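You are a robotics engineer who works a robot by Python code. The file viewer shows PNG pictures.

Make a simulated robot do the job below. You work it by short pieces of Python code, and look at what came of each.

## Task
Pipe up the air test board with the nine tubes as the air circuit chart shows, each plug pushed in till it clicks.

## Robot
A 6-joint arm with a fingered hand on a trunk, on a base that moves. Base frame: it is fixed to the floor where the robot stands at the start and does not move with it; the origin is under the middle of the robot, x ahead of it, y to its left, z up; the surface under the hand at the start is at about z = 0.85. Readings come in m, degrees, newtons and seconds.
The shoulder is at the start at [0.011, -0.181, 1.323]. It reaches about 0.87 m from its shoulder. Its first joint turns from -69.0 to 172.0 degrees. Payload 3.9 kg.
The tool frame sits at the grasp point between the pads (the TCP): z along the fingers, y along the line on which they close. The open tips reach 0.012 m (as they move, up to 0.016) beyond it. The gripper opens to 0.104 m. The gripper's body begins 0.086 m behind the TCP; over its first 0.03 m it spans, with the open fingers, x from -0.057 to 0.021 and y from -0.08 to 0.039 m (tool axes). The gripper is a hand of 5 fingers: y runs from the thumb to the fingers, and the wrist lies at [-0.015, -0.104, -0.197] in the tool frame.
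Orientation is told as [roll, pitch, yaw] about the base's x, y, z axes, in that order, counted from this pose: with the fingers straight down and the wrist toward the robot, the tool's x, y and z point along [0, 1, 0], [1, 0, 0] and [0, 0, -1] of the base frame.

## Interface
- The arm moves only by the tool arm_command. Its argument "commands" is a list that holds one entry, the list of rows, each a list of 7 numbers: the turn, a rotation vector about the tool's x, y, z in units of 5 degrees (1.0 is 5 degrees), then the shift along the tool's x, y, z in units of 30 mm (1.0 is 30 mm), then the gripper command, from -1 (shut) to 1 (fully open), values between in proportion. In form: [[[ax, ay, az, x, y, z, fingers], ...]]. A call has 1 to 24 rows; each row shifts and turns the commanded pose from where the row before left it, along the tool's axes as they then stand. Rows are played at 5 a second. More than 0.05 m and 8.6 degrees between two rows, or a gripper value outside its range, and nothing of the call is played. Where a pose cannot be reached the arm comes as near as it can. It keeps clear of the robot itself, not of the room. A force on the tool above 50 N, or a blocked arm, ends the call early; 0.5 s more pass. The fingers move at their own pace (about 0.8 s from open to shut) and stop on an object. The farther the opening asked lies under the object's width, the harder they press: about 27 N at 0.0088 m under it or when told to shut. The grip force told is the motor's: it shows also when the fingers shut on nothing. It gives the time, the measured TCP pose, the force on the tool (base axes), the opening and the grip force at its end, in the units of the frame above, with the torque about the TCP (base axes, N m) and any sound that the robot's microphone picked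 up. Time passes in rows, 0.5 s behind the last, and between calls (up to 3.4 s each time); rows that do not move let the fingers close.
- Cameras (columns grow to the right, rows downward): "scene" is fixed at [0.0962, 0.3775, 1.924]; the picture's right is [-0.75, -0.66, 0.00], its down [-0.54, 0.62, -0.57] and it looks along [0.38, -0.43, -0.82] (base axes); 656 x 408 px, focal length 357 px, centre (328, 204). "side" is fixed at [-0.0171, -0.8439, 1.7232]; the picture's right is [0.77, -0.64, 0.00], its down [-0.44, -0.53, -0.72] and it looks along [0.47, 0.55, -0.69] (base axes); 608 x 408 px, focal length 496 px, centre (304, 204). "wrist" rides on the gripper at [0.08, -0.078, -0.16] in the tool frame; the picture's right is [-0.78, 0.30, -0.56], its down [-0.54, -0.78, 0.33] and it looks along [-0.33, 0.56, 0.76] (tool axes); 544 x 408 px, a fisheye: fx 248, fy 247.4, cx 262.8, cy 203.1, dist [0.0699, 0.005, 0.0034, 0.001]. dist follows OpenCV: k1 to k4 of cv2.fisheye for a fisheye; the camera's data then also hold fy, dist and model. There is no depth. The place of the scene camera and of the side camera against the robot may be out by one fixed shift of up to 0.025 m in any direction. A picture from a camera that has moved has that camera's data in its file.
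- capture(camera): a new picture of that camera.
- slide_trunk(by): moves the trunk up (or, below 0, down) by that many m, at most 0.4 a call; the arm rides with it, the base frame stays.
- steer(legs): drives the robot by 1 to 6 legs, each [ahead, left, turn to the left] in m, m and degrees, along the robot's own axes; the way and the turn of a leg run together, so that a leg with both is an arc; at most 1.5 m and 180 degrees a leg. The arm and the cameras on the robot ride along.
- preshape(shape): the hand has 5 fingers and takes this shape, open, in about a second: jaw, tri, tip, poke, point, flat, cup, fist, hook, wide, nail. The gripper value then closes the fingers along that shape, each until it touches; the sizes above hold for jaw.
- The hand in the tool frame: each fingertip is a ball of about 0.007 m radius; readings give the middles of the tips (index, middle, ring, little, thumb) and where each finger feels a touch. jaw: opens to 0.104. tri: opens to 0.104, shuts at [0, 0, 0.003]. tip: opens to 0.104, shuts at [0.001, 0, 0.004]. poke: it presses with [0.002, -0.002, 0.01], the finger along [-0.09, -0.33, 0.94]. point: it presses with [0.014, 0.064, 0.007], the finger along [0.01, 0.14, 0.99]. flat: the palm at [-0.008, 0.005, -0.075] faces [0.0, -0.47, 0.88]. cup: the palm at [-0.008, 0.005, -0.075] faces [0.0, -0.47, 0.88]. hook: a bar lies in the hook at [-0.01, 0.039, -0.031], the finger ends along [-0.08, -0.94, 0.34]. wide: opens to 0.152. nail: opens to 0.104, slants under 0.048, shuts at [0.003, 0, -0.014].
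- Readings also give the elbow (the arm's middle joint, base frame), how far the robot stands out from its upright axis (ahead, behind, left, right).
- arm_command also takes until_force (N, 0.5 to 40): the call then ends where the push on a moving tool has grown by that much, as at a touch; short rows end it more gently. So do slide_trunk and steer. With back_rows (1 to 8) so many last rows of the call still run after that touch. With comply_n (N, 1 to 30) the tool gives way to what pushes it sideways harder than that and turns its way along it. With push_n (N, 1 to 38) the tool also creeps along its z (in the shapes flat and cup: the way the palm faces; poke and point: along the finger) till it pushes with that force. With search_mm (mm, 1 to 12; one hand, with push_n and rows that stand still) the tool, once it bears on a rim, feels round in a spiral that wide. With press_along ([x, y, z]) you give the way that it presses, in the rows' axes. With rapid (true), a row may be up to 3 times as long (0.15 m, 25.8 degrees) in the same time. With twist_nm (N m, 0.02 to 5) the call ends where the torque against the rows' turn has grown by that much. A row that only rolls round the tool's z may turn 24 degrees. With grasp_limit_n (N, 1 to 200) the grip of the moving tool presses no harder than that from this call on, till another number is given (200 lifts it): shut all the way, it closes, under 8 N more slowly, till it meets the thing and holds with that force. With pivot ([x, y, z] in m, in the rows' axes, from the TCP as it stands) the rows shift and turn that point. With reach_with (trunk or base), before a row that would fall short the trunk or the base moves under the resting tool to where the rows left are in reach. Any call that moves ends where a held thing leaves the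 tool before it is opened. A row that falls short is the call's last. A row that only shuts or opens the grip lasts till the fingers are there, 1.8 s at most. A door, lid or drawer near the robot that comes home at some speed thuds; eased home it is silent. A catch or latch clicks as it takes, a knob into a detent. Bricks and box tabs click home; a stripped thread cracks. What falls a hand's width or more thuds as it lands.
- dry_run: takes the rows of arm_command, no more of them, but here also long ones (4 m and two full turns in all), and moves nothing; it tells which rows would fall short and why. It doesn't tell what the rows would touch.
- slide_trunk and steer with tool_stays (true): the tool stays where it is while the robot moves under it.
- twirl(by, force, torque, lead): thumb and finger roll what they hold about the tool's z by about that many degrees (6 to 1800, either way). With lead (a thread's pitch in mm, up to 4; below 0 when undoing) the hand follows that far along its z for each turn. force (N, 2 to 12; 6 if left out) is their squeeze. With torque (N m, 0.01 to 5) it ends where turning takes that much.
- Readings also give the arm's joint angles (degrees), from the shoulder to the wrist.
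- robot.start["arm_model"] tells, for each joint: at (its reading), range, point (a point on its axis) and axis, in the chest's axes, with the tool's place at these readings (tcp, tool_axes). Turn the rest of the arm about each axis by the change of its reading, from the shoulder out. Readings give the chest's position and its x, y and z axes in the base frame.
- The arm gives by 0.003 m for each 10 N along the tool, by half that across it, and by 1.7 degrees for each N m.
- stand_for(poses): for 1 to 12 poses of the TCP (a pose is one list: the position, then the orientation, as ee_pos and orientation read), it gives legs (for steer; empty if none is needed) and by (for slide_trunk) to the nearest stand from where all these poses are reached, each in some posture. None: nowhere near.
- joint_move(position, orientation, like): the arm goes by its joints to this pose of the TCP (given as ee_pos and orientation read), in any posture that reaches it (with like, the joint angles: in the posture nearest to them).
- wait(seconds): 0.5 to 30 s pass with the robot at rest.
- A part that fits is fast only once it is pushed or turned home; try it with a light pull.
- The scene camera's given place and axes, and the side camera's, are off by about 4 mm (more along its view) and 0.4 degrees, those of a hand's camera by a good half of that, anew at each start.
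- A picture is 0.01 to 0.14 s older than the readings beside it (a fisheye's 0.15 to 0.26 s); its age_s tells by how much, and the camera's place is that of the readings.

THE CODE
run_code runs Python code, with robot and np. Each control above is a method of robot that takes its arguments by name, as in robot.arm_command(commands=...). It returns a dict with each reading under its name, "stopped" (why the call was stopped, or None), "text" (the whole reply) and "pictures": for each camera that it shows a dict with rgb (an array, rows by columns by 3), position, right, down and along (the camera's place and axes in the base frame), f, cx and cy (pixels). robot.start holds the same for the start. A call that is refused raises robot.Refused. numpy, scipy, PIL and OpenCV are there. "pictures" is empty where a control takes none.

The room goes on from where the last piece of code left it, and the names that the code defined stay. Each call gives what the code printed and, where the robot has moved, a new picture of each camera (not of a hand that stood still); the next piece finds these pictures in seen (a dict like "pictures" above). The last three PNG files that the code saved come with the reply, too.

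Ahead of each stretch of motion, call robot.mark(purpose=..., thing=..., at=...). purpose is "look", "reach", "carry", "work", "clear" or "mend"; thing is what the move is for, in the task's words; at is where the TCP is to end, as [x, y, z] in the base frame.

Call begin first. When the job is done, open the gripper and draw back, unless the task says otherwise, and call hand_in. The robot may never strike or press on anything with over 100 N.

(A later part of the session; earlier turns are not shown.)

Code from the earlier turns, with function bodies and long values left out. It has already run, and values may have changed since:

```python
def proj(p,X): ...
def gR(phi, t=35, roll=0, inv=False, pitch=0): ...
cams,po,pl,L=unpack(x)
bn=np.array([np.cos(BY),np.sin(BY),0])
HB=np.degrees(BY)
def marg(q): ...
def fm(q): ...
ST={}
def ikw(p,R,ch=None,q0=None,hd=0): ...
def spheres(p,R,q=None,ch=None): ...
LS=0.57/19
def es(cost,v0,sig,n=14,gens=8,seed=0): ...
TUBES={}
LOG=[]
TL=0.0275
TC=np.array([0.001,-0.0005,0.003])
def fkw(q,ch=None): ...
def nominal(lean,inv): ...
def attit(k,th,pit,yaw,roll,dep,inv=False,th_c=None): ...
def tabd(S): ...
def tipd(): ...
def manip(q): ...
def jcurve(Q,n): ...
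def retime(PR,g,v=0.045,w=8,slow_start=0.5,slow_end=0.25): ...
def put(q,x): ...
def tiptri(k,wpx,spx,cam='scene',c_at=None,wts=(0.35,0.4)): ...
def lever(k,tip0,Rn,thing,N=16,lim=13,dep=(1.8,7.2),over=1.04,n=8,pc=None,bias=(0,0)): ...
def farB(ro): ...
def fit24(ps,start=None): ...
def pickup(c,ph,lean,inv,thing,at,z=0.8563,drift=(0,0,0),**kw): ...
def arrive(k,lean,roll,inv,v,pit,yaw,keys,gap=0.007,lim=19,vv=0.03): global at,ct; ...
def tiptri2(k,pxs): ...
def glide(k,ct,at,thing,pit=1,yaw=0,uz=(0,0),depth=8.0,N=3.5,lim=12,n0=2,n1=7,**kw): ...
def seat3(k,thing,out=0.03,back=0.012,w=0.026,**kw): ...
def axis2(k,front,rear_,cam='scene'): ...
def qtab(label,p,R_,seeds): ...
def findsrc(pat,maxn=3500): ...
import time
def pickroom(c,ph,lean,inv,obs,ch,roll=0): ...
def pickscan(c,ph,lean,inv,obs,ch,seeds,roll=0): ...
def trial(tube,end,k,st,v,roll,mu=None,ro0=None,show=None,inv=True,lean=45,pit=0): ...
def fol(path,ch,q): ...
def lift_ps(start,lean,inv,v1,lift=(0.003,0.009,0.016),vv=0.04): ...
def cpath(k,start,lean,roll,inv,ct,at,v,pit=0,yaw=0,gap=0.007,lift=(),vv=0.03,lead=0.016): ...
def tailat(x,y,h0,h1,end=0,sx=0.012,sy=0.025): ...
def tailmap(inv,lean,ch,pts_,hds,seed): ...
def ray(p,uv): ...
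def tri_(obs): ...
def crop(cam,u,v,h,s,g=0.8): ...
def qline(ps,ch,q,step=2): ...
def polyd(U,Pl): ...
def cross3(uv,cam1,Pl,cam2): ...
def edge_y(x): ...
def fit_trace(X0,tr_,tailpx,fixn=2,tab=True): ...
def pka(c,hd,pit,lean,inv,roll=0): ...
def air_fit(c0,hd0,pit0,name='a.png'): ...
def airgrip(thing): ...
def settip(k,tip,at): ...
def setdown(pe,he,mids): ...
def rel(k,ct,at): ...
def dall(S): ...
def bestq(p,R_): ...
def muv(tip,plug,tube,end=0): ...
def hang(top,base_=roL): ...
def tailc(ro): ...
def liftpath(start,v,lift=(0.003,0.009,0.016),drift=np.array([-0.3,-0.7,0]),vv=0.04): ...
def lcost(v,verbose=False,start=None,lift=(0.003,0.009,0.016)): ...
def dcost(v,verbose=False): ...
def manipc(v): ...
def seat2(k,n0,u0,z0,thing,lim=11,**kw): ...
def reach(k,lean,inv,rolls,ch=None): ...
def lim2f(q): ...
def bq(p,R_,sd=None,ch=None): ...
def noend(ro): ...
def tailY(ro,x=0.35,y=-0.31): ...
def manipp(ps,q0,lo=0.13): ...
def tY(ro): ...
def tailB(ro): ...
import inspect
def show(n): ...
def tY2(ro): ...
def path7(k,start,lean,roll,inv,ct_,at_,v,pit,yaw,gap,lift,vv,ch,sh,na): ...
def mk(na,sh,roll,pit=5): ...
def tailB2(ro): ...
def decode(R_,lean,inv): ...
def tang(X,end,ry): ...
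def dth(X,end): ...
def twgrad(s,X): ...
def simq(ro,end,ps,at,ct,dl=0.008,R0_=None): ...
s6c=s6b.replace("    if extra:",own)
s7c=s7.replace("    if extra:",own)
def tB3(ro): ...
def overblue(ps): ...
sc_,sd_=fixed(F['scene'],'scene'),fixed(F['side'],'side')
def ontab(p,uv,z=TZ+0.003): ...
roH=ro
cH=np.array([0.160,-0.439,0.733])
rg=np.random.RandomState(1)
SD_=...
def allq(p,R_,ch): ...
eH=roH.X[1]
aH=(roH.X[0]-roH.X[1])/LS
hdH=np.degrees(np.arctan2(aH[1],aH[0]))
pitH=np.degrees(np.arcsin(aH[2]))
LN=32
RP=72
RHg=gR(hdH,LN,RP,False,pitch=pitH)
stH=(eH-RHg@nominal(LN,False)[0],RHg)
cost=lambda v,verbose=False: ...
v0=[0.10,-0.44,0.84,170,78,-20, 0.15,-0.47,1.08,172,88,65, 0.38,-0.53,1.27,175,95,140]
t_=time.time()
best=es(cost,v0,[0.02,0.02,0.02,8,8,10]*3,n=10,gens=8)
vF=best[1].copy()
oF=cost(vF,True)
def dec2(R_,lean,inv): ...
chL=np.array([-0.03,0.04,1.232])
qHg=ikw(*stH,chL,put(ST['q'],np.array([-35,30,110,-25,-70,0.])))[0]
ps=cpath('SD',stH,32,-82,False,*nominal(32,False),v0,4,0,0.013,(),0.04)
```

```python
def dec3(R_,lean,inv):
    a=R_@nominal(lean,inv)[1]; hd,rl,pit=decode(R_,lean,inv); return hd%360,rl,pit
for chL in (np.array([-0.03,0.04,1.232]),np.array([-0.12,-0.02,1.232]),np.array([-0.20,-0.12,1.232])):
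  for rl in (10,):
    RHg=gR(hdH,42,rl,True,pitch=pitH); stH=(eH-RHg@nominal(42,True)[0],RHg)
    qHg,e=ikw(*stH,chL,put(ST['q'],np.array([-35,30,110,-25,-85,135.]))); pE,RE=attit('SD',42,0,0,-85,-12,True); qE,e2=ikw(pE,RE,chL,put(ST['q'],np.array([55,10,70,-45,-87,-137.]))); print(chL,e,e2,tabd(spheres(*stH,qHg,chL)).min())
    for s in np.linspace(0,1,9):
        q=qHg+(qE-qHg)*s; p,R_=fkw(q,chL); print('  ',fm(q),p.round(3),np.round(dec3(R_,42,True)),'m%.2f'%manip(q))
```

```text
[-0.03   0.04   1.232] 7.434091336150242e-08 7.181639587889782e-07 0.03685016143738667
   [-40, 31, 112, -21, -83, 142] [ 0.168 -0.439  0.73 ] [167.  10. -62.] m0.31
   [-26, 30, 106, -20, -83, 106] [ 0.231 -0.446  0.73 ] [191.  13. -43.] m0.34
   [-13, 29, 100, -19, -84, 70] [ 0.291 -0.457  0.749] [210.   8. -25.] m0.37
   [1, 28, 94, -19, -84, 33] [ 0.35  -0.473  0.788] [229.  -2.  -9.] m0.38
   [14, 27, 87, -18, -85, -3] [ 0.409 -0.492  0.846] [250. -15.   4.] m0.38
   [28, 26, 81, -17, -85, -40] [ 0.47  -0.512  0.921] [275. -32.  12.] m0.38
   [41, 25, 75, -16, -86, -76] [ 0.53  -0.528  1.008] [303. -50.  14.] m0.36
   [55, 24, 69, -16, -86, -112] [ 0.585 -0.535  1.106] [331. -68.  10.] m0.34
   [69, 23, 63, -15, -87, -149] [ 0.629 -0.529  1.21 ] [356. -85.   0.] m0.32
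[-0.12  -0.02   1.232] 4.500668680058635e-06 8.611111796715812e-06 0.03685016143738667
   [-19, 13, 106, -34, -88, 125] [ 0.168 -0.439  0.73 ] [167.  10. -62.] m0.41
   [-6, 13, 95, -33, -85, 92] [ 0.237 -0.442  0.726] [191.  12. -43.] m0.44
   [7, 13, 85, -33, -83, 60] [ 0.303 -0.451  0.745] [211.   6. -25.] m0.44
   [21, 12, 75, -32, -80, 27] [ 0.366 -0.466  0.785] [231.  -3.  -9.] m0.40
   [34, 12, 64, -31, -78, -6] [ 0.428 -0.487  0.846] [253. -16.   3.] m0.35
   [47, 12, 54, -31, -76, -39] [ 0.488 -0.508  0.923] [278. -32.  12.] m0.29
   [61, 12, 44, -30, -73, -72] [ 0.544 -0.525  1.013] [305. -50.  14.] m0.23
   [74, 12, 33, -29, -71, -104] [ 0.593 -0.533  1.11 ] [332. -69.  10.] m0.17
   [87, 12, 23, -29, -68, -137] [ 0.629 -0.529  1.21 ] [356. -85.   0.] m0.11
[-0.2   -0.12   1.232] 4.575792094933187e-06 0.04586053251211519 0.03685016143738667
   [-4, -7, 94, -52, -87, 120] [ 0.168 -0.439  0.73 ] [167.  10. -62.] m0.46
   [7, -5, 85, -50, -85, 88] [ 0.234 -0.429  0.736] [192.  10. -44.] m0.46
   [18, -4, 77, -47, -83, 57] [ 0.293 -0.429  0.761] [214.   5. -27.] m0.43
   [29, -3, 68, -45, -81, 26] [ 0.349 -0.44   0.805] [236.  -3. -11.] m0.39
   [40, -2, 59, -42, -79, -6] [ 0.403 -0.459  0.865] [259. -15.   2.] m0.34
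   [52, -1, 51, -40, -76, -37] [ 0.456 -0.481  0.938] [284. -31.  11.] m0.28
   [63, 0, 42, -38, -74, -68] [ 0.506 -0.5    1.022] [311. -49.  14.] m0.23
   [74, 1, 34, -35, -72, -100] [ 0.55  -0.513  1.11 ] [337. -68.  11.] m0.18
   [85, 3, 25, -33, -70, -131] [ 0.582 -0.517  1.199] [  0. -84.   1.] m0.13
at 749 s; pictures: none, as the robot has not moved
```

```python
def tri2(obs):
    A=np.zeros((3,3)); b=np.zeros(3)
    for p,uv in obs:
        d=ray(p,np.array(uv,float)); M=np.eye(3)-np.outer(d,d); A+=M; b+=M@p['position']
    X=np.linalg.solve(A,b); return X,[np.round(proj(p,X)[0]-uv,1) for p,uv in obs]
print(tri2([(sc_,(460,235.5)),(sd_,(163,287))])); print(tri2([(sc_,(480,234)),(sd_,(152,310))])); print(tri2([(sc_,(421,284)),(sd_,(118,222))]))
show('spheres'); print(ST['r']['text'])
```

```text
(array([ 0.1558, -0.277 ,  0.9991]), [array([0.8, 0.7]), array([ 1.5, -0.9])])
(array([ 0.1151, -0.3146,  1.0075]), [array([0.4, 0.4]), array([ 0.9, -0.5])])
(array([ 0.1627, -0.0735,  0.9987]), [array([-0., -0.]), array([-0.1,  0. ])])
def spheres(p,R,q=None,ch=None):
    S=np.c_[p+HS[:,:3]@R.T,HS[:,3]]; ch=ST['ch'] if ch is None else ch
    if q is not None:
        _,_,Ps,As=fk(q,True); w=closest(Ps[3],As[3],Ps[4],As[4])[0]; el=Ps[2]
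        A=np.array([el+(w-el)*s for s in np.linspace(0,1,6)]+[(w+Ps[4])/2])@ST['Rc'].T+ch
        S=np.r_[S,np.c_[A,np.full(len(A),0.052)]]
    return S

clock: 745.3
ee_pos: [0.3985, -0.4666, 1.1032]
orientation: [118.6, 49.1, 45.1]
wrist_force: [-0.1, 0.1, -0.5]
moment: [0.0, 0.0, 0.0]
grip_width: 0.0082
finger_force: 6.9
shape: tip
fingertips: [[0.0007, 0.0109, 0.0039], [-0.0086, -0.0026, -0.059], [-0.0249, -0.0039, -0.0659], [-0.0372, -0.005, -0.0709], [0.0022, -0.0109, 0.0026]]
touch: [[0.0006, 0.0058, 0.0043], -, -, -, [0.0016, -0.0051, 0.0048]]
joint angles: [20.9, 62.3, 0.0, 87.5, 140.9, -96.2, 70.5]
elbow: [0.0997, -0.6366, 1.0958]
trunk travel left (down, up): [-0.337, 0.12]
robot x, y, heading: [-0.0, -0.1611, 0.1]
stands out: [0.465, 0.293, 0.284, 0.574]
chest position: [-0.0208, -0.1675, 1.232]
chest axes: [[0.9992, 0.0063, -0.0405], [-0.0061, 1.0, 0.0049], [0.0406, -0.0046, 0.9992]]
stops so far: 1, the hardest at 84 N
at 749 s; pictures: none, as the robot has not moved
```

```python
def trunkd(S,ch):
    c=np.array([ch[0]+0.02,ch[1]+0.005]); hw=np.where(S[:,2]<1.0,0.115+np.clip((1.0-S[:,2])*0.08,0,0.05),0.115); d=np.maximum(np.abs(S[:,:2]-c)-hw[:,None],0); dxy=np.linalg.norm(d,axis=1)-0.05
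    dz=np.maximum(S[:,2]-1.0,0); return np.hypot(np.maximum(dxy,0),dz)-S[:,3]
s6d=s6c.replace("        dd=[sdist(S,TUBES[k_].X)","        pen+=(max(0,0.04-trunkd(S,ch).min())/0.01)**2\n        dd=[sdist(S,TUBES[k_].X)"); exec(s6d)
chL=np.array([-0.06,-0.01,1.232]); LI_=42; RP=5
RHg=gR(hdH,LI_,RP,True,pitch=pitH); stH=(eH-RHg@nominal(LI_,True)[0],RHg); qHg=ikw(*stH,chL,put(ST['q'],np.array([-35,30,110,-25,-85,135.])))[0]; S=spheres(*stH,qHg,chL); print(fm(qHg),tabd(S).min(),trunkd(S,chL).min())
cost=lambda v,verbose=False: cc6('Y4',0,'SD',stH,LI_,True,chL,v,-88,pit=4,q0=qHg,gap=0.013,cap=(14,42),lift=(),tw=0.03,vv=0.04,verbose=verbose)
v0=[0.17,-0.50,0.86,195,5,-20, 0.30,-0.60,1.04,255,-25,25, 0.47,-0.59,1.22,325,-70,25]
t_=time.time(); print(cost(v0)); best=es(cost,v0,[0.02,0.02,0.02,10,10,8]*3,n=10,gens=8); print(best[0],best[1].round(3).tolist(),time.time()-t_)
vF=best[1].copy(); oF=cost(vF,True)
if not np.isscalar(oF): qline(oF[0],chL,qHg,3)
```

```text
[-34, 20, 114, -27, -82, 131] 0.04403185025887347 0.035398614910669125
80.30772114278084
80.30772114278084 [0.17, -0.5, 0.86, 195.0, 5.0, -20.0, 0.3, -0.6, 1.04, 255.0, -25.0, 25.0, 0.47, -0.59, 1.22, 325.0, -70.0, 25.0] 18.373884677886963
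at 749 s; pictures: none, as the robot has not moved
```

```python
ps=cpath('SD',stH,42,-88,True,*nominal(42,True),v0,4,0,0.013,(),0.04); qline(ps,chL,qHg,2)
```

```text
0 [ 0.17 -0.44  0.74] [-34, 23, 116, -24, -85, 127] e0.000 m0.32
2 [ 0.17 -0.46  0.78] [-33, 33, 122, -14, -96, 115] e0.000 m0.22
4 [ 0.18 -0.48  0.82] [-31, 44, 125, -4, -105, 105] e0.000 m0.14
6 [ 0.19 -0.5   0.85] [-28, 53, 126, 5, -111, 94] e0.000 m0.08
8 [ 0.2  -0.52  0.89] [-22, 56, 125, 7, -115, 77] e0.003 m0.06
10 [ 0.22 -0.54  0.92] [-13, 53, 121, 1, -115, 53] e0.019 m0.09
12 [ 0.24 -0.55  0.96] [-5, 50, 117, -6, -115, 28] e0.012 m0.13
14 [ 0.27 -0.57  0.99] [3, 47, 113, -13, -114, 6] e0.000 m0.17
16 [ 0.29 -0.58  1.03] [11, 44, 109, -17, -110, -16] e0.000 m0.21
18 [ 0.33 -0.59  1.06] [18, 42, 106, -21, -106, -36] e0.000 m0.25
20 [ 0.36 -0.6   1.1 ] [26, 39, 104, -22, -102, -56] e0.000 m0.29
22 [ 0.4  -0.59  1.14] [34, 35, 101, -23, -98, -75] e0.000 m0.32
24 [ 0.44 -0.59  1.18] [41, 32, 97, -22, -96, -93] e0.000 m0.35
26 [ 0.48 -0.58  1.2 ] [49, 28, 92, -21, -93, -111] e0.000 m0.38
28 [ 0.53 -0.56  1.21] [55, 23, 84, -21, -90, -126] e0.000 m0.39
30 [ 0.59 -0.54  1.21] [62, 18, 73, -22, -86, -139] e0.000 m0.37
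32 [ 0.63 -0.53  1.21] [67, 16, 62, -23, -82, -144] e0.000 m0.33
at 749 s; pictures: none, as the robot has not moved
```

```python
v0=[0.19,-0.52,0.86,218,18,-25, 0.33,-0.62,1.02,268,-12,18, 0.48,-0.59,1.21,325,-68,22]
t_=time.time(); print(cost(v0)); best=es(cost,v0,[0.02,0.02,0.02,10,10,8]*3,n=10,gens=9); print(best[0],best[1].round(3).tolist(),time.time()-t_)
vF=best[1].copy(); oF=cost(vF,True)
if not np.isscalar(oF): qline(oF[0],chL,qHg,3)
```

```text
80.38975988208999
80.30028154236989 [0.228, -0.49, 0.897, 227.06, 9.388, -9.719, 0.325, -0.604, 1.039, 266.45, -5.859, 25.378, 0.488, -0.612, 1.216, 338.264, -74.946, 20.803] 18.26346755027771
at 749 s; pictures: none, as the robot has not moved
```

```python
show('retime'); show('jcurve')
JP={}
_cpathC=cpath
def cpath(k,start,lean,roll,inv,ct,at,v,pit=0,yaw=0,gap=0.007,lift=(),vv=0.03,lead=0.016):
    if not JP: return _cpathC(k,start,lean,roll,inv,ct,at,v,pit,yaw,gap,lift,vv,lead)
    Rf=gR(HB+yaw,lean,roll,inv,pitch=pit); pf=po[k]-bn*gap-Rf@(ct+at*TL); ch=JP['ch']; qa=ikw(start[0],start[1],ch,JP['q0'])[0]; qe=ikw(pf,Rf,ch,JP['qe'])[0]; qu=ikw(pf-bn*lead,Rf,ch,qe)[0]
    V=np.reshape(v,(-1,6)); Q=jcurve([qa]+[put(qa,x) for x in V]+[qu,qe],90); PR=[fkw(q,ch) for q in Q]; PR[0]=(start[0],start[1]); PR[-1]=(pf,Rf)
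    return retime(PR,-1,v=vv)
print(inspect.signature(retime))
```

```text
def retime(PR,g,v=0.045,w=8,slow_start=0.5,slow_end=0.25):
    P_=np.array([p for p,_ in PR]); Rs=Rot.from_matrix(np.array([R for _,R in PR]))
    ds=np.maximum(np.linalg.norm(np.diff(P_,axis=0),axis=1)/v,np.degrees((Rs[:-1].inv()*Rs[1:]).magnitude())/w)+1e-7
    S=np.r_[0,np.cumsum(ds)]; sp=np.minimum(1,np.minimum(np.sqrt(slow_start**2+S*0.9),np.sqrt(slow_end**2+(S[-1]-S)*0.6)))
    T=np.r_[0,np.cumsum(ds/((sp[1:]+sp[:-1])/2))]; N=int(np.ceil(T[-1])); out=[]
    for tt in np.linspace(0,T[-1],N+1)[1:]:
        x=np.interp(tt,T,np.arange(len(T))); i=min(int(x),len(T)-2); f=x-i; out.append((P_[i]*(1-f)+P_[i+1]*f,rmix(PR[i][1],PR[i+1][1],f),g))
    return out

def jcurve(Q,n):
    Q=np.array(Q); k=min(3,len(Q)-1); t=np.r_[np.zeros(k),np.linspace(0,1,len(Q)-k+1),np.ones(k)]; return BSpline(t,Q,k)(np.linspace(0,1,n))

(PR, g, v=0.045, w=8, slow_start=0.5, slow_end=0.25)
at 749 s; pictures: none, as the robot has not moved
```

```python
JP.update(ch=chL,q0=qHg,qe=put(qHg,np.array([67,16,62,-23,-82,-144.])))
v0=[-15,42,118,-10,-98,75, 15,48,104,-15,-98,-15, 48,30,92,-21,-93,-108]
t_=time.time(); print(cost(v0)); best=es(cost,v0,[6,6,5,10,6,12]*3,n=10,gens=9); print(best[0],best[1].round(1).tolist(),time.time()-t_)
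vF=best[1].copy(); oF=cost(vF,True)
if not np.isscalar(oF): qline(oF[0],chL,qHg,3); print([np.round(dec3(R_,42,True)).astype(int).tolist() for p,R_,g in oF[0][::3]])
```

```text
9835.770117415528
543.6753585533504 [-10.6, 49.3, 131.9, -7.3, -99.6, 128.3, 11.5, 59.1, 107.6, -29.3, -94.6, 1.5, 47.3, 23.4, 91.7, -9.9, -85.6, -109.6] 93.034987449646
cost 543.68 len 0.80 pen 34.22 hook 0.00 (up 0.000 hard 0.00) hand 0.00
 pivot [2, -3, -38, -16, 0, -3, -3, -1, 4, 12, 25, 35, 34, 29, 37, 28, 27, 29, 32, 34, 33, 31, 30, 29, 28, 26, 24, 22, 20, 18, 15, 12, 9, 6, 4, 3] 
 other [-11, -20, -21, -36, -36, -36, -36, -35, -35, -34, -31, -21, -15, -3, 34, 37, 36, 33, 29, 23, 18, 13, 8, 4, 1, -2, -5, -7, -9, -11, -13, -16, -19, -22, -24, -25] far end [ 0.657 -0.524  0.93  -3.676]
 twist [-18, -38, -58, -77, -103, -127, -148, -160, -164, -160, -142, -98, -75, -24, 123, 126, 115, 101, 84, 67, 59, 56, 54, 53, 54, 57, 60, 65, 69, 74, 77, 79, 80, 80, 80, 79]
 hand-tube [196, 172, 150, 133, 123, 120, 112, 97, 89, 87, 90, 94, 100, 106, 108, 106, 103, 101, 101, 103, 100, 95, 88, 80, 70, 60, 51, 45, 42, 36, 35, 39, 46, 53, 58, 59] 
 plug-tube [317, 282, 245, 208, 173, 141, 114, 95, 84, 81, 81, 87, 95, 103, 112, 121, 130, 138, 144, 149, 151, 150, 146, 140, 131, 121, 108, 96, 84, 75, 70, 70, 73, 79, 84, 87] 
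 tip [413, 421, 397, 365, 336, 310, 289, 276, 270, 268, 269, 265, 263, 262, 263, 265, 267, 269, 269, 269, 266, 261, 253, 242, 228, 211, 190, 166, 142, 119, 99, 79, 57, 38, 23, 10] 
 own tube [52, 47, 39, 45, 43, 41, 40, 42, 45, 49, 55, 63, 65, 69, 62, 60, 60, 62, 64, 66, 67, 68, 68, 66, 64, 63, 61, 60, 58, 57, 55, 53, 51, 48, 47, 46] []
rows 36 err 0.0000 margin 19 maxdq 10 board 0.029 table -0.019 plugs 0.058 j2 16 j4 62 end [67, 16, 62, -23, -82, -144] {}
0 [ 0.19 -0.45  0.75] [-32, 23, 115, -26, -83, 130] e0.000 m0.33
3 [ 0.27 -0.47  0.83] [-24, 32, 120, -20, -89, 125] e0.000 m0.24
6 [ 0.33 -0.49  0.92] [-14, 42, 123, -16, -94, 109] e0.000 m0.17
9 [ 0.36 -0.52  1.  ] [-4, 49, 122, -16, -96, 84] e0.000 m0.14
12 [ 0.36 -0.56  1.05] [2, 51, 118, -18, -96, 57] e0.000 m0.14
15 [ 0.36 -0.59  1.08] [9, 51, 114, -20, -95, 29] e0.000 m0.16
18 [ 0.36 -0.61  1.11] [15, 50, 109, -21, -94, 1] e0.000 m0.19
21 [ 0.38 -0.62  1.12] [23, 46, 104, -21, -92, -28] e0.000 m0.24
24 [ 0.41 -0.62  1.13] [31, 39, 99, -19, -90, -57] e0.000 m0.30
27 [ 0.47 -0.6   1.14] [40, 32, 93, -17, -88, -85] e0.000 m0.35
30 [ 0.54 -0.56  1.16] [50, 24, 84, -16, -86, -112] e0.000 m0.38
33 [ 0.6  -0.54  1.2 ] [61, 18, 71, -20, -84, -137] e0.000 m0.37
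[[168, 5, -63], [181, 13, -68], [211, 34, -62], [227, 39, -41], [231, 34, -19], [234, 25, 2], [242, 11, 20], [259, -10, 32], [284, -34, 34], [310, -53, 29], [334, -69, 21], [352, -83, 9]]
at 749 s; pictures: a.png
```

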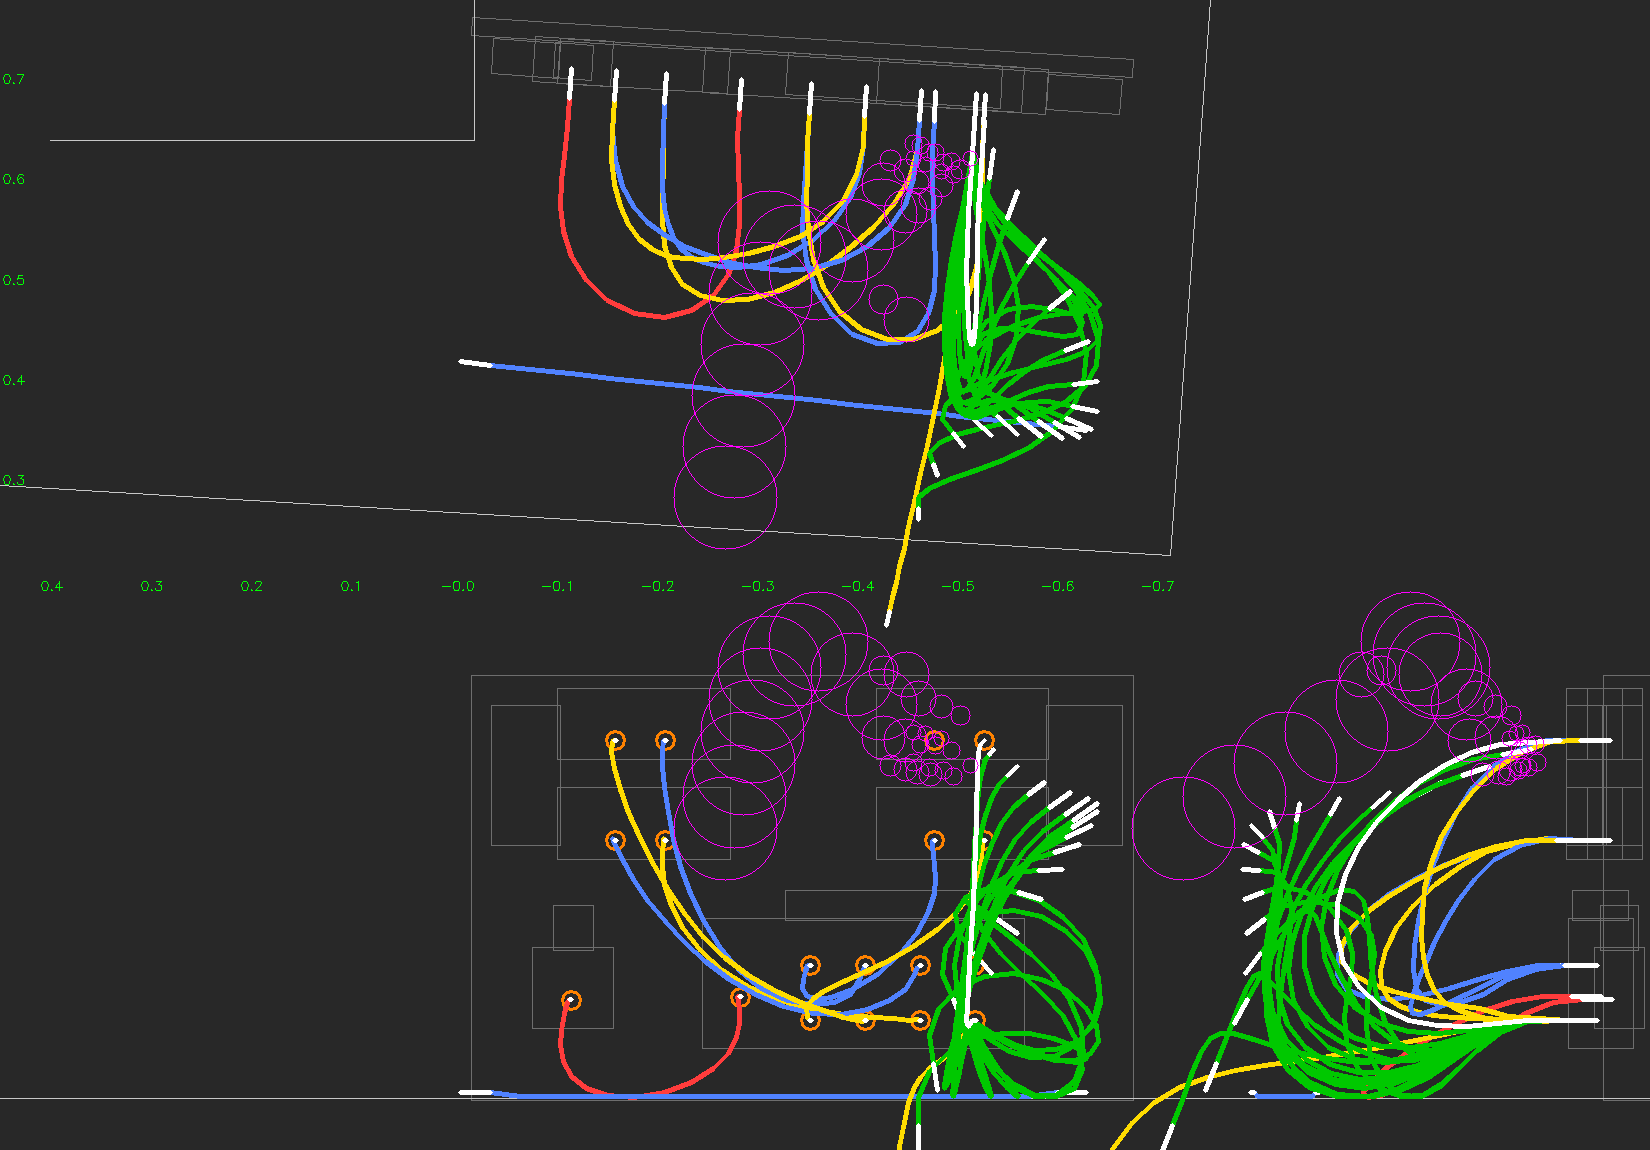

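```python
JP.clear()
s7d=s7c.replace("        dd=[sdist(S,TUBES[k_].X)","        pen+=(max(0,0.04-trunkd(S,ch).min())/0.01)**2\n        dd=[sdist(S,TUBES[k_].X)"); exec(s7d)
chB=np.array([-0.24,-0.05,1.232]); chE=np.array([-0.03,-0.155,1.232]); LI_=42; RP=0
RHg=gR(hdH,LI_,RP,True,pitch=pitH); stH=(eH-RHg@nominal(LI_,True)[0],RHg); qHg=ikw(*stH,chB,put(ST['q'],np.array([-5,10,95,-35,-85,110.])))[0]; S=spheres(*stH,qHg,chB); print(fm(qHg),tabd(S).min(),trunkd(S,chB).min())
cost=lambda v,verbose=False: cc7('Y4',0,'SD',stH,LI_,True,chB,v,-88,sh=chE-chB,na=2,pit=4,q0=qHg,gap=0.013,cap=(14,42),lift=(),tw=0.03,vv=0.04,verbose=verbose)
v0=[0.12,-0.49,0.87,222,10,-18, 0.21,-0.56,1.12,262,-5,45, 0.52,-0.58,1.22,335,-68,25]
ps,chs,cut=path7('SD',stH,42,-88,True,*nominal(42,True),v0,4,0,0.013,(),0.04,chB,chE-chB,2); qline(ps[:cut[0]],chB,qHg,2)
t_=time.time(); print(cost(v0)); best=es(cost,v0,[0.015,0.02,0.02,8,8,8]*3,n=10,gens=7); print(best[0],best[1].round(3).tolist(),time.time()-t_)
vF=best[1].copy(); oF=cost(vF,True)
```

```text
[-2, 8, 94, -33, -83, 113] 0.05102777944284694 0.0036347005509768868
0 [ 0.16 -0.44  0.74] [-2, 9, 95, -33, -84, 108] e0.000 m0.44
2 [ 0.16 -0.46  0.77] [-1, 11, 100, -33, -89, 92] e0.000 m0.43
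4 [ 0.15 -0.47  0.81] [0, 13, 104, -35, -93, 75] e0.000 m0.42
6 [ 0.15 -0.48  0.85] [3, 14, 106, -39, -96, 57] e0.000 m0.41
8 [ 0.15 -0.49  0.89] [6, 15, 107, -43, -97, 40] e0.000 m0.41
10 [ 0.16 -0.51  0.93] [9, 15, 108, -47, -96, 23] e0.000 m0.42
12 [ 0.17 -0.52  0.98] [12, 16, 108, -50, -93, 7] e0.000 m0.42
14 [ 0.18 -0.53  1.02] [14, 18, 109, -52, -89, -9] e0.000 m0.42
16 [ 0.19 -0.55  1.07] [17, 20, 109, -52, -85, -24] e0.000 m0.41
18 [ 0.21 -0.56  1.11] [19, 23, 110, -50, -81, -35] e0.000 m0.40
421.4728494677779
78.61359064079537 [0.124, -0.509, 0.776, 223.32, 10.257, -26.18, 0.169, -0.626, 1.077, 261.955, -3.795, 60.345, 0.523, -0.609, 1.189, 344.804, -69.252, 20.443] 89.02055835723877
cost 78.61 len 0.99 pen 16.51 hook 0.00 (up 0.000 hard 0.00) hand 0.00
 pivot [-3, -5, -5, -4, -2, 0, 3, 6, 11, 14, 15, 16, 16, 18, 19, 16, 12, 8, 3, -1, -3, 2, 5, 7, 9, 11, 13, 14, 14, 15, 16, 17, 17, 17, 16, 15, 14, 13, 11, 9, 6, 4, 3] 
 other [-1, -1, 4, 4, 5, 5, 6, 6, 4, 1, -1, -4, -7, -12, -18, -22, -26, -32, -38, -43, -46, -29, -18, -10, -5, 0, 6, 9, 12, 10, 6, 2, -1, -4, -7, -11, -14, -17, -21, -23, -25, -25, -25] far end [ 0.657 -0.524  0.93  -3.676]
 twist [-1, -3, 4, 8, 11, 13, 15, 16, 17, 19, 21, 24, 28, 32, 37, 39, 42, 44, 46, 47, 48, 46, 43, 39, 34, 27, 19, 10, 0, 3, 9, 16, 23, 30, 38, 45, 53, 60, 67, 74, 79, 83, 84]
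 hand-tube [222, 222, 221, 221, 221, 221, 222, 224, 226, 229, 233, 237, 236, 233, 231, 230, 231, 233, 237, 240, 242, 222, 205, 187, 169, 145, 122, 101, 82, 74, 64, 61, 65, 77, 70, 64, 61, 61, 64, 61, 59, 61, 59] 
 plug-tube [345, 344, 342, 339, 335, 330, 325, 321, 316, 312, 309, 306, 302, 300, 298, 298, 298, 299, 302, 305, 307, 290, 275, 261, 249, 240, 233, 229, 227, 216, 200, 184, 169, 155, 142, 131, 121, 112, 104, 97, 89, 87, 87] 
 tip [412, 421, 430, 439, 448, 457, 466, 475, 481, 478, 476, 474, 472, 472, 472, 473, 474, 476, 471, 468, 467, 444, 422, 401, 381, 362, 337, 312, 289, 278, 259, 240, 219, 199, 179, 160, 141, 120, 96, 73, 47, 25, 10] 
 own tube [53, 51, 52, 53, 54, 55, 56, 56, 57, 57, 57, 56, 55, 55, 54, 51, 49, 46, 43, 40, 39, 43, 47, 50, 53, 55, 57, 58, 58, 59, 59, 59, 58, 57, 56, 55, 54, 52, 51, 49, 48, 46, 46] []
rows 21 err 0.0000 margin 27 maxdq 8 board 0.382 table 0.051 plugs 0.412 j2 9 j4 94 end [-4, 44, 104, -54, -73, -11] {}
rows 14 err 0.0000 margin 15 maxdq 14 board 0.029 table 0.087 plugs 0.058 j2 -1 j4 79 end [61, -1, 79, -39, -94, -143] {}
0 [ 0.39 -0.72  1.08] [-2, 43, 107, -52, -72, -18] e0.000 m0.29
3 [ 0.44 -0.68  1.12] [8, 37, 115, -35, -72, -57] e0.000 m0.27
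6 [ 0.49 -0.64  1.15] [27, 25, 116, -22, -85, -98] e0.000 m0.31
9 [ 0.54 -0.59  1.19] [46, 11, 105, -24, -98, -128] e0.000 m0.41
12 [ 0.61 -0.53  1.21] [59, -1, 83, -38, -95, -144] e0.000 m0.45
(21, 29)
at 749 s; pictures: a.png
```

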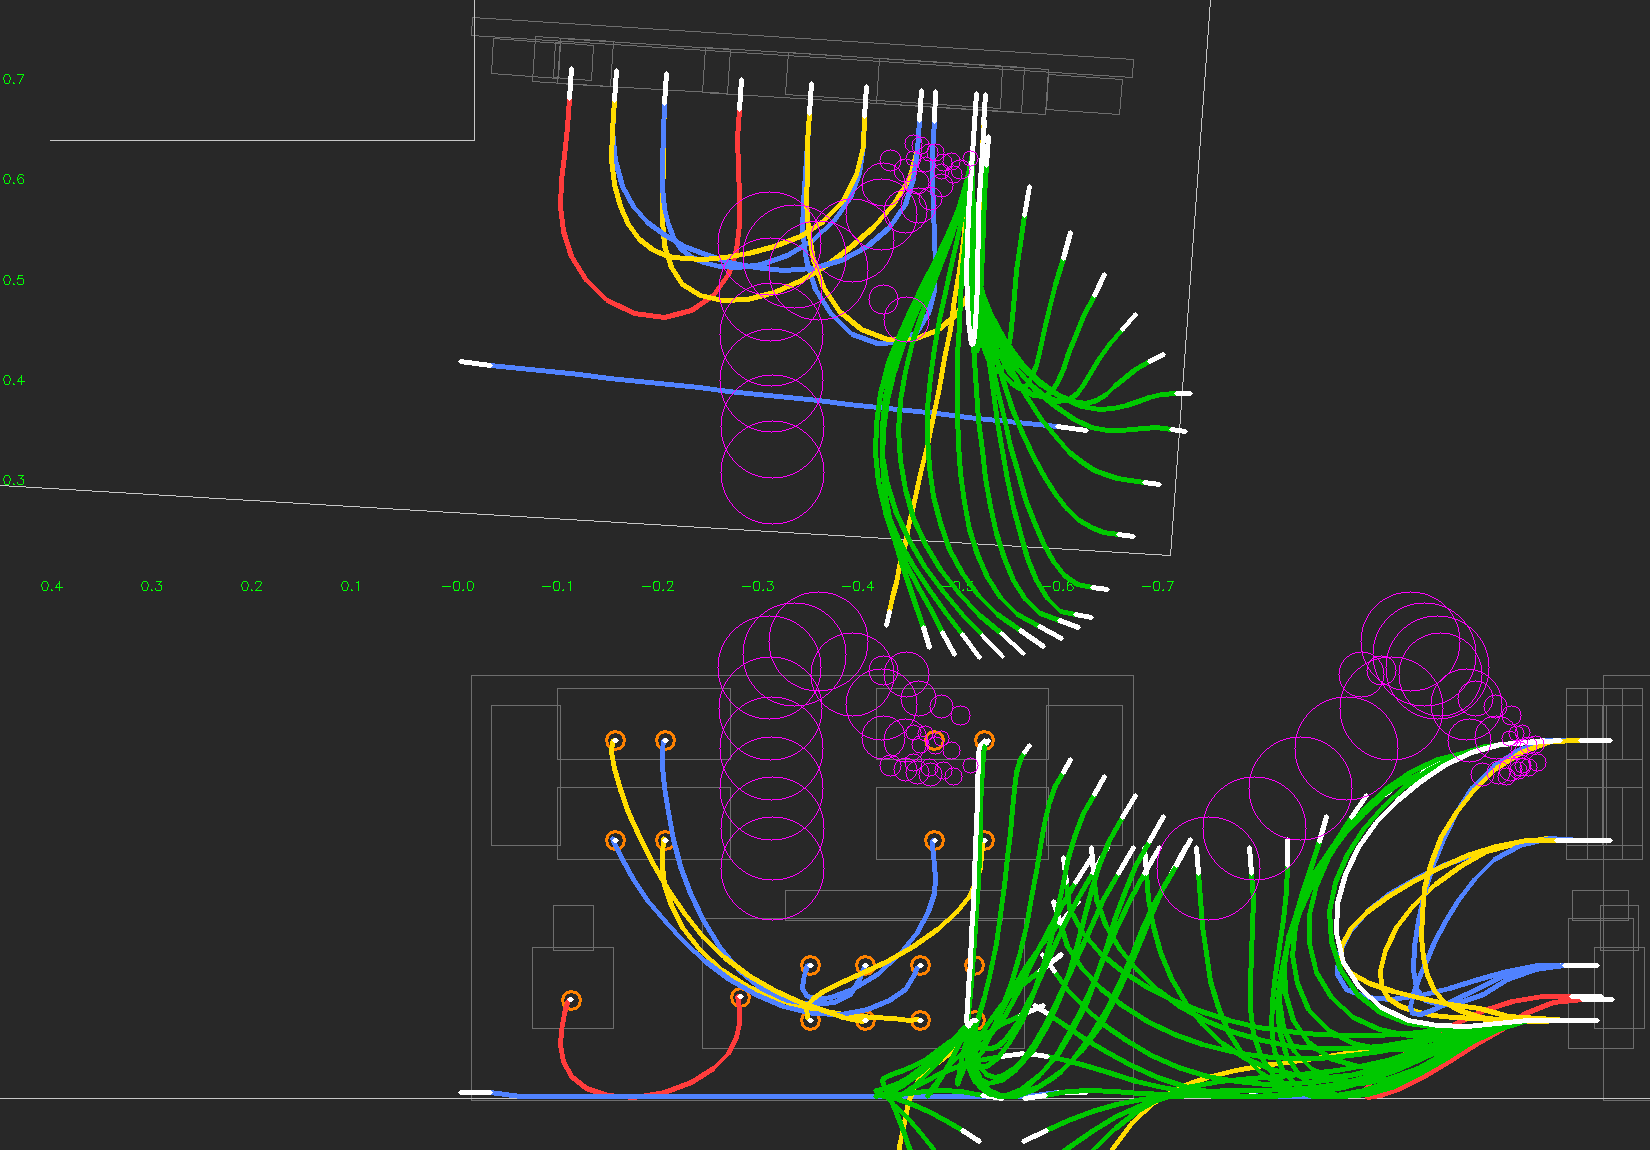

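```python
import re
rowsL=[]
for i,r in enumerate(LOG):
    if 'fingertips' not in r: continue
    m=re.search(r'touch: (.*)',r['text']); v=re.findall(r'\[(-?[\d.e-]+), (-?[\d.e-]+), (-?[\d.e-]+)\]',m.group(1)) if m else []
    f=np.array(r['fingertips'])*1000; d=f[0,1]-f[4,1]
    if len(v)==2 and 19.5<d<30:
        v=np.array(v,float)*1000; a=v[0]-f[0]; b=v[1]-f[4]; mm=(a+b)/2
        print('%3d t%.0f z%.2f y%.2f o%s g%4.1f w%4.1f d%.1f  dx %.1f dz %.1f | tipdiff x %.1f z %.1f'%(i,r['clock'],r['ee_pos'][2],r['ee_pos'][1],np.round(r['orientation']).astype(int).tolist(),r['finger_force'],r['grip_width']*1000,d,mm[0],mm[2],f[0,0]-f[4,0],f[0,2]-f[4,2]))
```

```text
t431 z1.21 y-0.17 o[37, 88, -98] g10.9 w 9.7 d24.0  dx -0.3 dz 1.1 | tipdiff x 1.4 z 1.8
173 t451 z0.86 y-0.28 o[-44, 0, -8] g 3.9 w15.2 d24.5  dx 0.1 dz 2.5 | tipdiff x 1.5 z 0.7
174 t452 z0.88 y-0.29 o[-44, 0, -8] g 4.5 w13.0 d26.0  dx 0.3 dz 1.0 | tipdiff x 0.3 z 1.6
175 t456 z0.98 y-0.41 o[-49, 50, 82] g13.3 w12.1 d25.4  dx -0.8 dz 0.4 | tipdiff x 0.2 z 2.5
176 t457 z0.98 y-0.41 o[-48, 50, 82] g19.1 w11.1 d24.1  dx -0.7 dz -0.1 | tipdiff x 0.2 z 1.5
177 t459 z0.99 y-0.41 o[-49, 50, 82] g 7.6 w12.9 d24.4  dx -0.0 dz 0.7 | tipdiff x 0.9 z 1.6
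178 t459 z0.99 y-0.41 o[-49, 50, 82] g 7.7 w12.9 d24.4  dx 0.3 dz -0.4 | tipdiff x 0.9 z 1.6
179 t462 z0.99 y-0.41 o[-42, 50, 85] g10.6 w11.9 d25.1  dx -0.5 dz 0.6 | tipdiff x 1.0 z 1.7
180 t463 z0.98 y-0.41 o[-42, 50, 85] g 5.7 w13.2 d25.4  dx -0.5 dz -0.5 | tipdiff x 1.4 z 0.3
181 t464 z0.99 y-0.41 o[-42, 50, 85] g11.1 w12.4 d24.8  dx -0.5 dz 0.2 | tipdiff x 1.5 z 1.8
184 t468 z0.98 y-0.41 o[-44, 50, 86] g 0.4 w 5.8 d22.0  dx -1.9 dz -0.1 | tipdiff x 1.6 z 0.0
191 t481 z0.86 y-0.01 o[34, 0, -2] g 6.6 w19.0 d24.6  dx -1.8 dz 1.8 | tipdiff x -0.6 z 1.4
192 t482 z0.87 y-0.01 o[34, 0, -2] g 4.4 w15.8 d25.8  dx 0.2 dz -0.0 | tipdiff x 0.0 z -0.5
193 t488 z1.21 y-0.22 o[101, 80, -27] g 9.1 w14.0 d24.4  dx -0.2 dz 0.2 | tipdiff x -2.4 z 2.2
194 t488 z1.21 y-0.22 o[101, 80, -27] g 8.9 w13.1 d24.5  dx -0.6 dz -0.8 | tipdiff x -1.5 z 0.8
195 t491 z1.21 y-0.22 o[58, 86, -68] g 8.6 w12.7 d23.4  dx 0.1 dz -0.1 | tipdiff x 0.5 z 2.1
196 t492 z1.21 y-0.21 o[58, 86, -68] g14.9 w13.5 d24.9  dx 0.1 dz 0.2 | tipdiff x -0.6 z 0.5
197 t493 z1.21 y-0.22 o[59, 86, -67] g 8.4 w12.3 d24.9  dx -0.3 dz -0.7 | tipdiff x -2.1 z 1.2
198 t493 z1.21 y-0.22 o[59, 86, -67] g 8.2 w12.2 d25.3  dx -0.3 dz 0.5 | tipdiff x -2.2 z 2.2
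199 t496 z1.21 y-0.22 o[57, 86, -69] g12.9 w11.6 d24.3  dx -0.4 dz -0.3 | tipdiff x -0.3 z 1.5
200 t497 z1.21 y-0.22 o[58, 86, -68] g13.8 w12.2 d24.4  dx -0.2 dz -0.2 | tipdiff x 0.4 z 0.7
201 t498 z1.21 y-0.22 o[56, 86, -70] g10.9 w12.2 d25.4  dx 0.5 dz 1.0 | tipdiff x -1.8 z 1.9
202 t499 z1.21 y-0.22 o[56, 86, -70] g11.1 w12.2 d25.4  dx 0.5 dz 0.9 | tipdiff x -1.8 z 1.9
205 t504 z1.21 y-0.21 o[46, 88, -85] g 0.2 w 5.5 d20.9  dx 3.6 dz 0.8 | tipdiff x 1.2 z 0.5
214 t521 z0.86 y-0.69 o[-45, 0, -2] g 3.7 w16.8 d26.2  dx -0.4 dz 2.8 | tipdiff x 0.9 z 0.8
215 t522 z0.88 y-0.69 o[-45, 0, -2] g 4.8 w13.3 d26.7  dx 0.2 dz 0.4 | tipdiff x 0.5 z 2.2
216 t527 z1.45 y-0.69 o[-116, 22, -27] g 8.8 w13.2 d25.3  dx 0.0 dz 0.1 | tipdiff x 0.4 z 2.9
217 t542 z0.93 y-0.36 o[-40, 20, 85] g 9.2 w11.6 d24.6  dx -0.1 dz 0.1 | tipdiff x -1.2 z 0.9
218 t542 z0.93 y-0.36 o[-40, 20, 85] g 8.5 w11.7 d23.6  dx 0.0 dz 0.4 | tipdiff x -0.3 z 1.6
219 t543 z0.93 y-0.36 o[-42, 20, 83] g 8.4 w13.8 d24.0  dx -0.6 dz 0.1 | tipdiff x 0.8 z 1.4
220 t544 z0.93 y-0.36 o[-42, 20, 83] g 8.3 w13.8 d24.0  dx 0.2 dz 1.0 | tipdiff x 0.8 z 1.4
221 t546 z0.93 y-0.36 o[-43, 20, 82] g13.0 w11.4 d24.5  dx -0.1 dz 0.2 | tipdiff x 0.0 z 2.7
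222 t547 z0.93 y-0.36 o[-43, 20, 82] g13.4 w11.4 d24.5  dx -0.4 dz 0.7 | tipdiff x 0.0 z 2.7
223 t548 z0.93 y-0.36 o[-43, 20, 82] g12.8 w10.8 d24.5  dx -0.8 dz 0.3 | tipdiff x 0.0 z 2.7
224 t549 z0.93 y-0.36 o[-43, 20, 82] g 7.4 w 9.4 d26.3  dx -0.5 dz 0.1 | tipdiff x 0.6 z 0.9
227 t552 z0.93 y-0.36 o[-42, 19, 85] g 5.6 w 4.7 d22.4  dx -2.5 dz 2.4 | tipdiff x 0.8 z 1.8
236 t566 z0.83 y-0.80 o[-19, 18, 3] g10.0 w11.1 d23.8  dx -0.9 dz 0.4 | tipdiff x 1.2 z 2.3
237 t572 z1.11 y-0.53 o[-89, 84, 47] g17.9 w 9.0 d22.3  dx 0.2 dz 0.6 | tipdiff x 1.2 z 2.2
238 t572 z1.11 y-0.53 o[-89, 84, 47] g17.9 w 9.2 d22.1  dx 1.1 dz 0.3 | tipdiff x 1.6 z 2.6
247 t592 z0.86 y-0.62 o[-46, 0, 45] g 4.2 w17.1 d25.3  dx 0.6 dz 2.0 | tipdiff x 1.1 z 1.4
248 t593 z0.88 y-0.62 o[-46, 0, 45] g 4.4 w13.4 d25.8  dx 0.2 dz 0.2 | tipdiff x 0.5 z 1.6
249 t598 z1.11 y-0.53 o[-104, 79, 23] g 7.3 w13.0 d24.6  dx -1.1 dz 0.4 | tipdiff x 0.8 z 1.5
250 t598 z1.11 y-0.53 o[-104, 79, 23] g 7.2 w13.0 d24.6  dx -0.6 dz -0.3 | tipdiff x 0.8 z 1.5
251 t600 z1.11 y-0.53 o[-58, 85, 67] g10.3 w12.5 d23.7  dx -0.1 dz -0.2 | tipdiff x -0.4 z 1.7
252 t601 z1.11 y-0.53 o[-58, 85, 67] g 6.3 w13.8 d24.8  dx -0.0 dz -0.2 | tipdiff x 0.4 z 0.3
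253 t602 z1.11 y-0.53 o[-58, 85, 67] g11.8 w13.6 d23.5  dx 0.2 dz 0.6 | tipdiff x 1.0 z 1.6
254 t603 z1.11 y-0.53 o[-58, 84, 66] g11.6 w13.0 d23.5  dx 0.2 dz 0.7 | tipdiff x 1.0 z 1.6
265 t620 z0.86 y-0.62 o[-49, -3, 6] g 4.3 w17.1 d26.4  dx 1.4 dz 1.7 | tipdiff x 2.6 z 1.1
266 t622 z0.88 y-0.63 o[-49, -3, 6] g 4.1 w14.0 d25.5  dx -0.6 dz -0.3 | tipdiff x 1.1 z 1.7
267 t626 z1.45 y-0.63 o[-123, 25, -16] g 7.9 w12.4 d24.8  dx -0.3 dz -0.4 | tipdiff x 2.9 z 1.0
268 t636 z0.98 y-0.36 o[-56, 40, 78] g 7.7 w11.3 d25.2  dx 0.2 dz 0.0 | tipdiff x 4.0 z -0.1
269 t636 z0.98 y-0.36 o[-56, 39, 78] g 7.3 w11.2 d25.2  dx 0.8 dz 0.2 | tipdiff x 4.0 z -0.1
270 t639 z0.98 y-0.35 o[-52, 40, 80] g11.5 w12.3 d24.6  dx 0.4 dz 0.6 | tipdiff x 2.5 z 1.3
271 t640 z0.98 y-0.35 o[-52, 40, 80] g11.3 w12.2 d23.7  dx 0.0 dz -0.1 | tipdiff x 5.0 z 2.2
272 t641 z0.98 y-0.35 o[-52, 40, 81] g11.6 w12.4 d23.8  dx -0.0 dz 0.2 | tipdiff x 3.1 z 0.4
273 t641 z0.98 y-0.35 o[-52, 40, 81] g12.1 w12.4 d23.8  dx -0.5 dz 0.2 | tipdiff x 3.1 z 0.4
277 t646 z0.98 y-0.36 o[-43, 38, 87] g 5.6 w10.6 d20.8  dx -2.7 dz 1.1 | tipdiff x -0.6 z 2.7
284 t658 z0.86 y-0.62 o[-47, 0, 35] g 8.9 w18.1 d24.3  dx 0.1 dz 2.5 | tipdiff x 0.8 z 3.0
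285 t660 z0.88 y-0.63 o[-47, 0, 34] g 4.3 w14.7 d26.4  dx 0.1 dz 0.6 | tipdiff x 1.3 z 2.5
286 t664 z1.11 y-0.48 o[-78, 80, 48] g 7.1 w12.4 d25.0  dx 1.2 dz 0.6 | tipdiff x 1.7 z 1.9
287 t665 z1.11 y-0.48 o[-78, 80, 48] g 7.4 w12.4 d25.0  dx 1.5 dz -0.1 | tipdiff x 1.7 z 1.9
288 t667 z1.11 y-0.48 o[-68, 81, 58] g11.0 w13.6 d25.0  dx 0.2 dz 0.1 | tipdiff x 0.7 z -0.2
289 t668 z1.11 y-0.48 o[-68, 81, 59] g 9.9 w12.7 d26.1  dx -1.1 dz -0.3 | tipdiff x -0.4 z 1.2
290 t669 z1.11 y-0.48 o[-47, 82, 77] g12.1 w13.5 d24.3  dx -0.3 dz 1.1 | tipdiff x 1.2 z 1.8
291 t670 z1.11 y-0.48 o[-48, 82, 77] g14.0 w13.0 d23.8  dx 0.3 dz -0.7 | tipdiff x 1.4 z 0.0
292 t671 z1.11 y-0.48 o[-42, 82, 80] g 6.4 w11.7 d24.5  dx 0.3 dz 0.1 | tipdiff x 2.1 z 0.2
293 t672 z1.11 y-0.48 o[-41, 82, 81] g 6.7 w11.7 d24.5  dx -0.2 dz 0.6 | tipdiff x 2.1 z 0.2
295 t683 z1.11 y-0.49 o[-40, 82, 82] g13.4 w10.8 d24.4  dx -0.2 dz 0.3 | tipdiff x -3.3 z 0.8
296 t686 z1.11 y-0.48 o[-38, 82, 87] g11.0 w13.1 d23.0  dx -0.4 dz -0.1 | tipdiff x -0.1 z 1.8
297 t687 z1.11 y-0.48 o[-38, 82, 87] g11.3 w13.1 d23.0  dx -0.5 dz -0.0 | tipdiff x -0.1 z 1.8
298 t688 z1.11 y-0.48 o[-38, 82, 87] g10.9 w13.1 d25.7  dx 0.7 dz -0.3 | tipdiff x -0.2 z 0.2
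299 t689 z1.11 y-0.48 o[-39, 82, 86] g10.7 w13.1 d25.7  dx 0.2 dz 0.0 | tipdiff x -0.2 z 0.2
310 t706 z0.86 y-0.50 o[-47, 0, -2] g 9.0 w17.6 d24.0  dx -0.7 dz 0.9 | tipdiff x 0.1 z 1.9
311 t708 z0.88 y-0.50 o[-47, 0, -2] g 4.4 w16.0 d26.2  dx -1.2 dz -0.1 | tipdiff x 0.3 z 2.9
312 t708 z0.88 y-0.50 o[-47, 0, -2] g 4.0 w16.0 d26.2  dx -0.4 dz -0.6 | tipdiff x 0.3 z 2.9
313 t713 z0.92 y-0.52 o[-58, -8, 89] g 7.7 w12.2 d25.4  dx -0.5 dz 0.0 | tipdiff x 0.4 z 1.5
314 t714 z0.92 y-0.52 o[-58, -8, 89] g 7.1 w12.4 d26.2  dx 0.9 dz -0.8 | tipdiff x 2.2 z 1.3
315 t717 z0.93 y-0.52 o[-52, -9, 86] g 9.2 w12.4 d25.1  dx -0.4 dz -0.4 | tipdiff x 0.9 z 1.3
316 t717 z0.93 y-0.52 o[-52, -9, 86] g11.1 w12.5 d24.3  dx -0.5 dz -0.5 | tipdiff x 1.2 z 0.2
317 t719 z0.93 y-0.53 o[-42, -9, 86] g11.8 w12.7 d24.8  dx 0.1 dz -0.4 | tipdiff x 0.4 z -0.8
318 t720 z0.93 y-0.53 o[-41, -9, 86] g11.7 w12.7 d24.8  dx -0.0 dz -0.2 | tipdiff x 0.4 z -0.8
329 t738 z0.86 y-0.16 o[34, 0, -2] g 2.5 w15.9 d25.3  dx -1.7 dz 2.6 | tipdiff x -1.3 z 1.0
330 t739 z0.88 y-0.16 o[34, 0, -2] g 4.4 w17.3 d25.3  dx -0.6 dz 2.1 | tipdiff x 0.0 z 1.8
331 t739 z0.88 y-0.16 o[34, 0, -2] g 4.3 w17.4 d25.3  dx -0.8 dz 2.4 | tipdiff x 0.0 z 1.8
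332 t743 z1.10 y-0.32 o[119, 49, 44] g 7.6 w 9.3 d23.3  dx -1.4 dz 2.0 | tipdiff x 0.2 z 0.2
333 t745 z1.10 y-0.47 o[119, 49, 45] g 6.9 w 8.2 d21.8  dx -0.4 dz 1.3 | tipdiff x -1.5 z 1.3
at 749 s; pictures: none, as the robot has not moved
```

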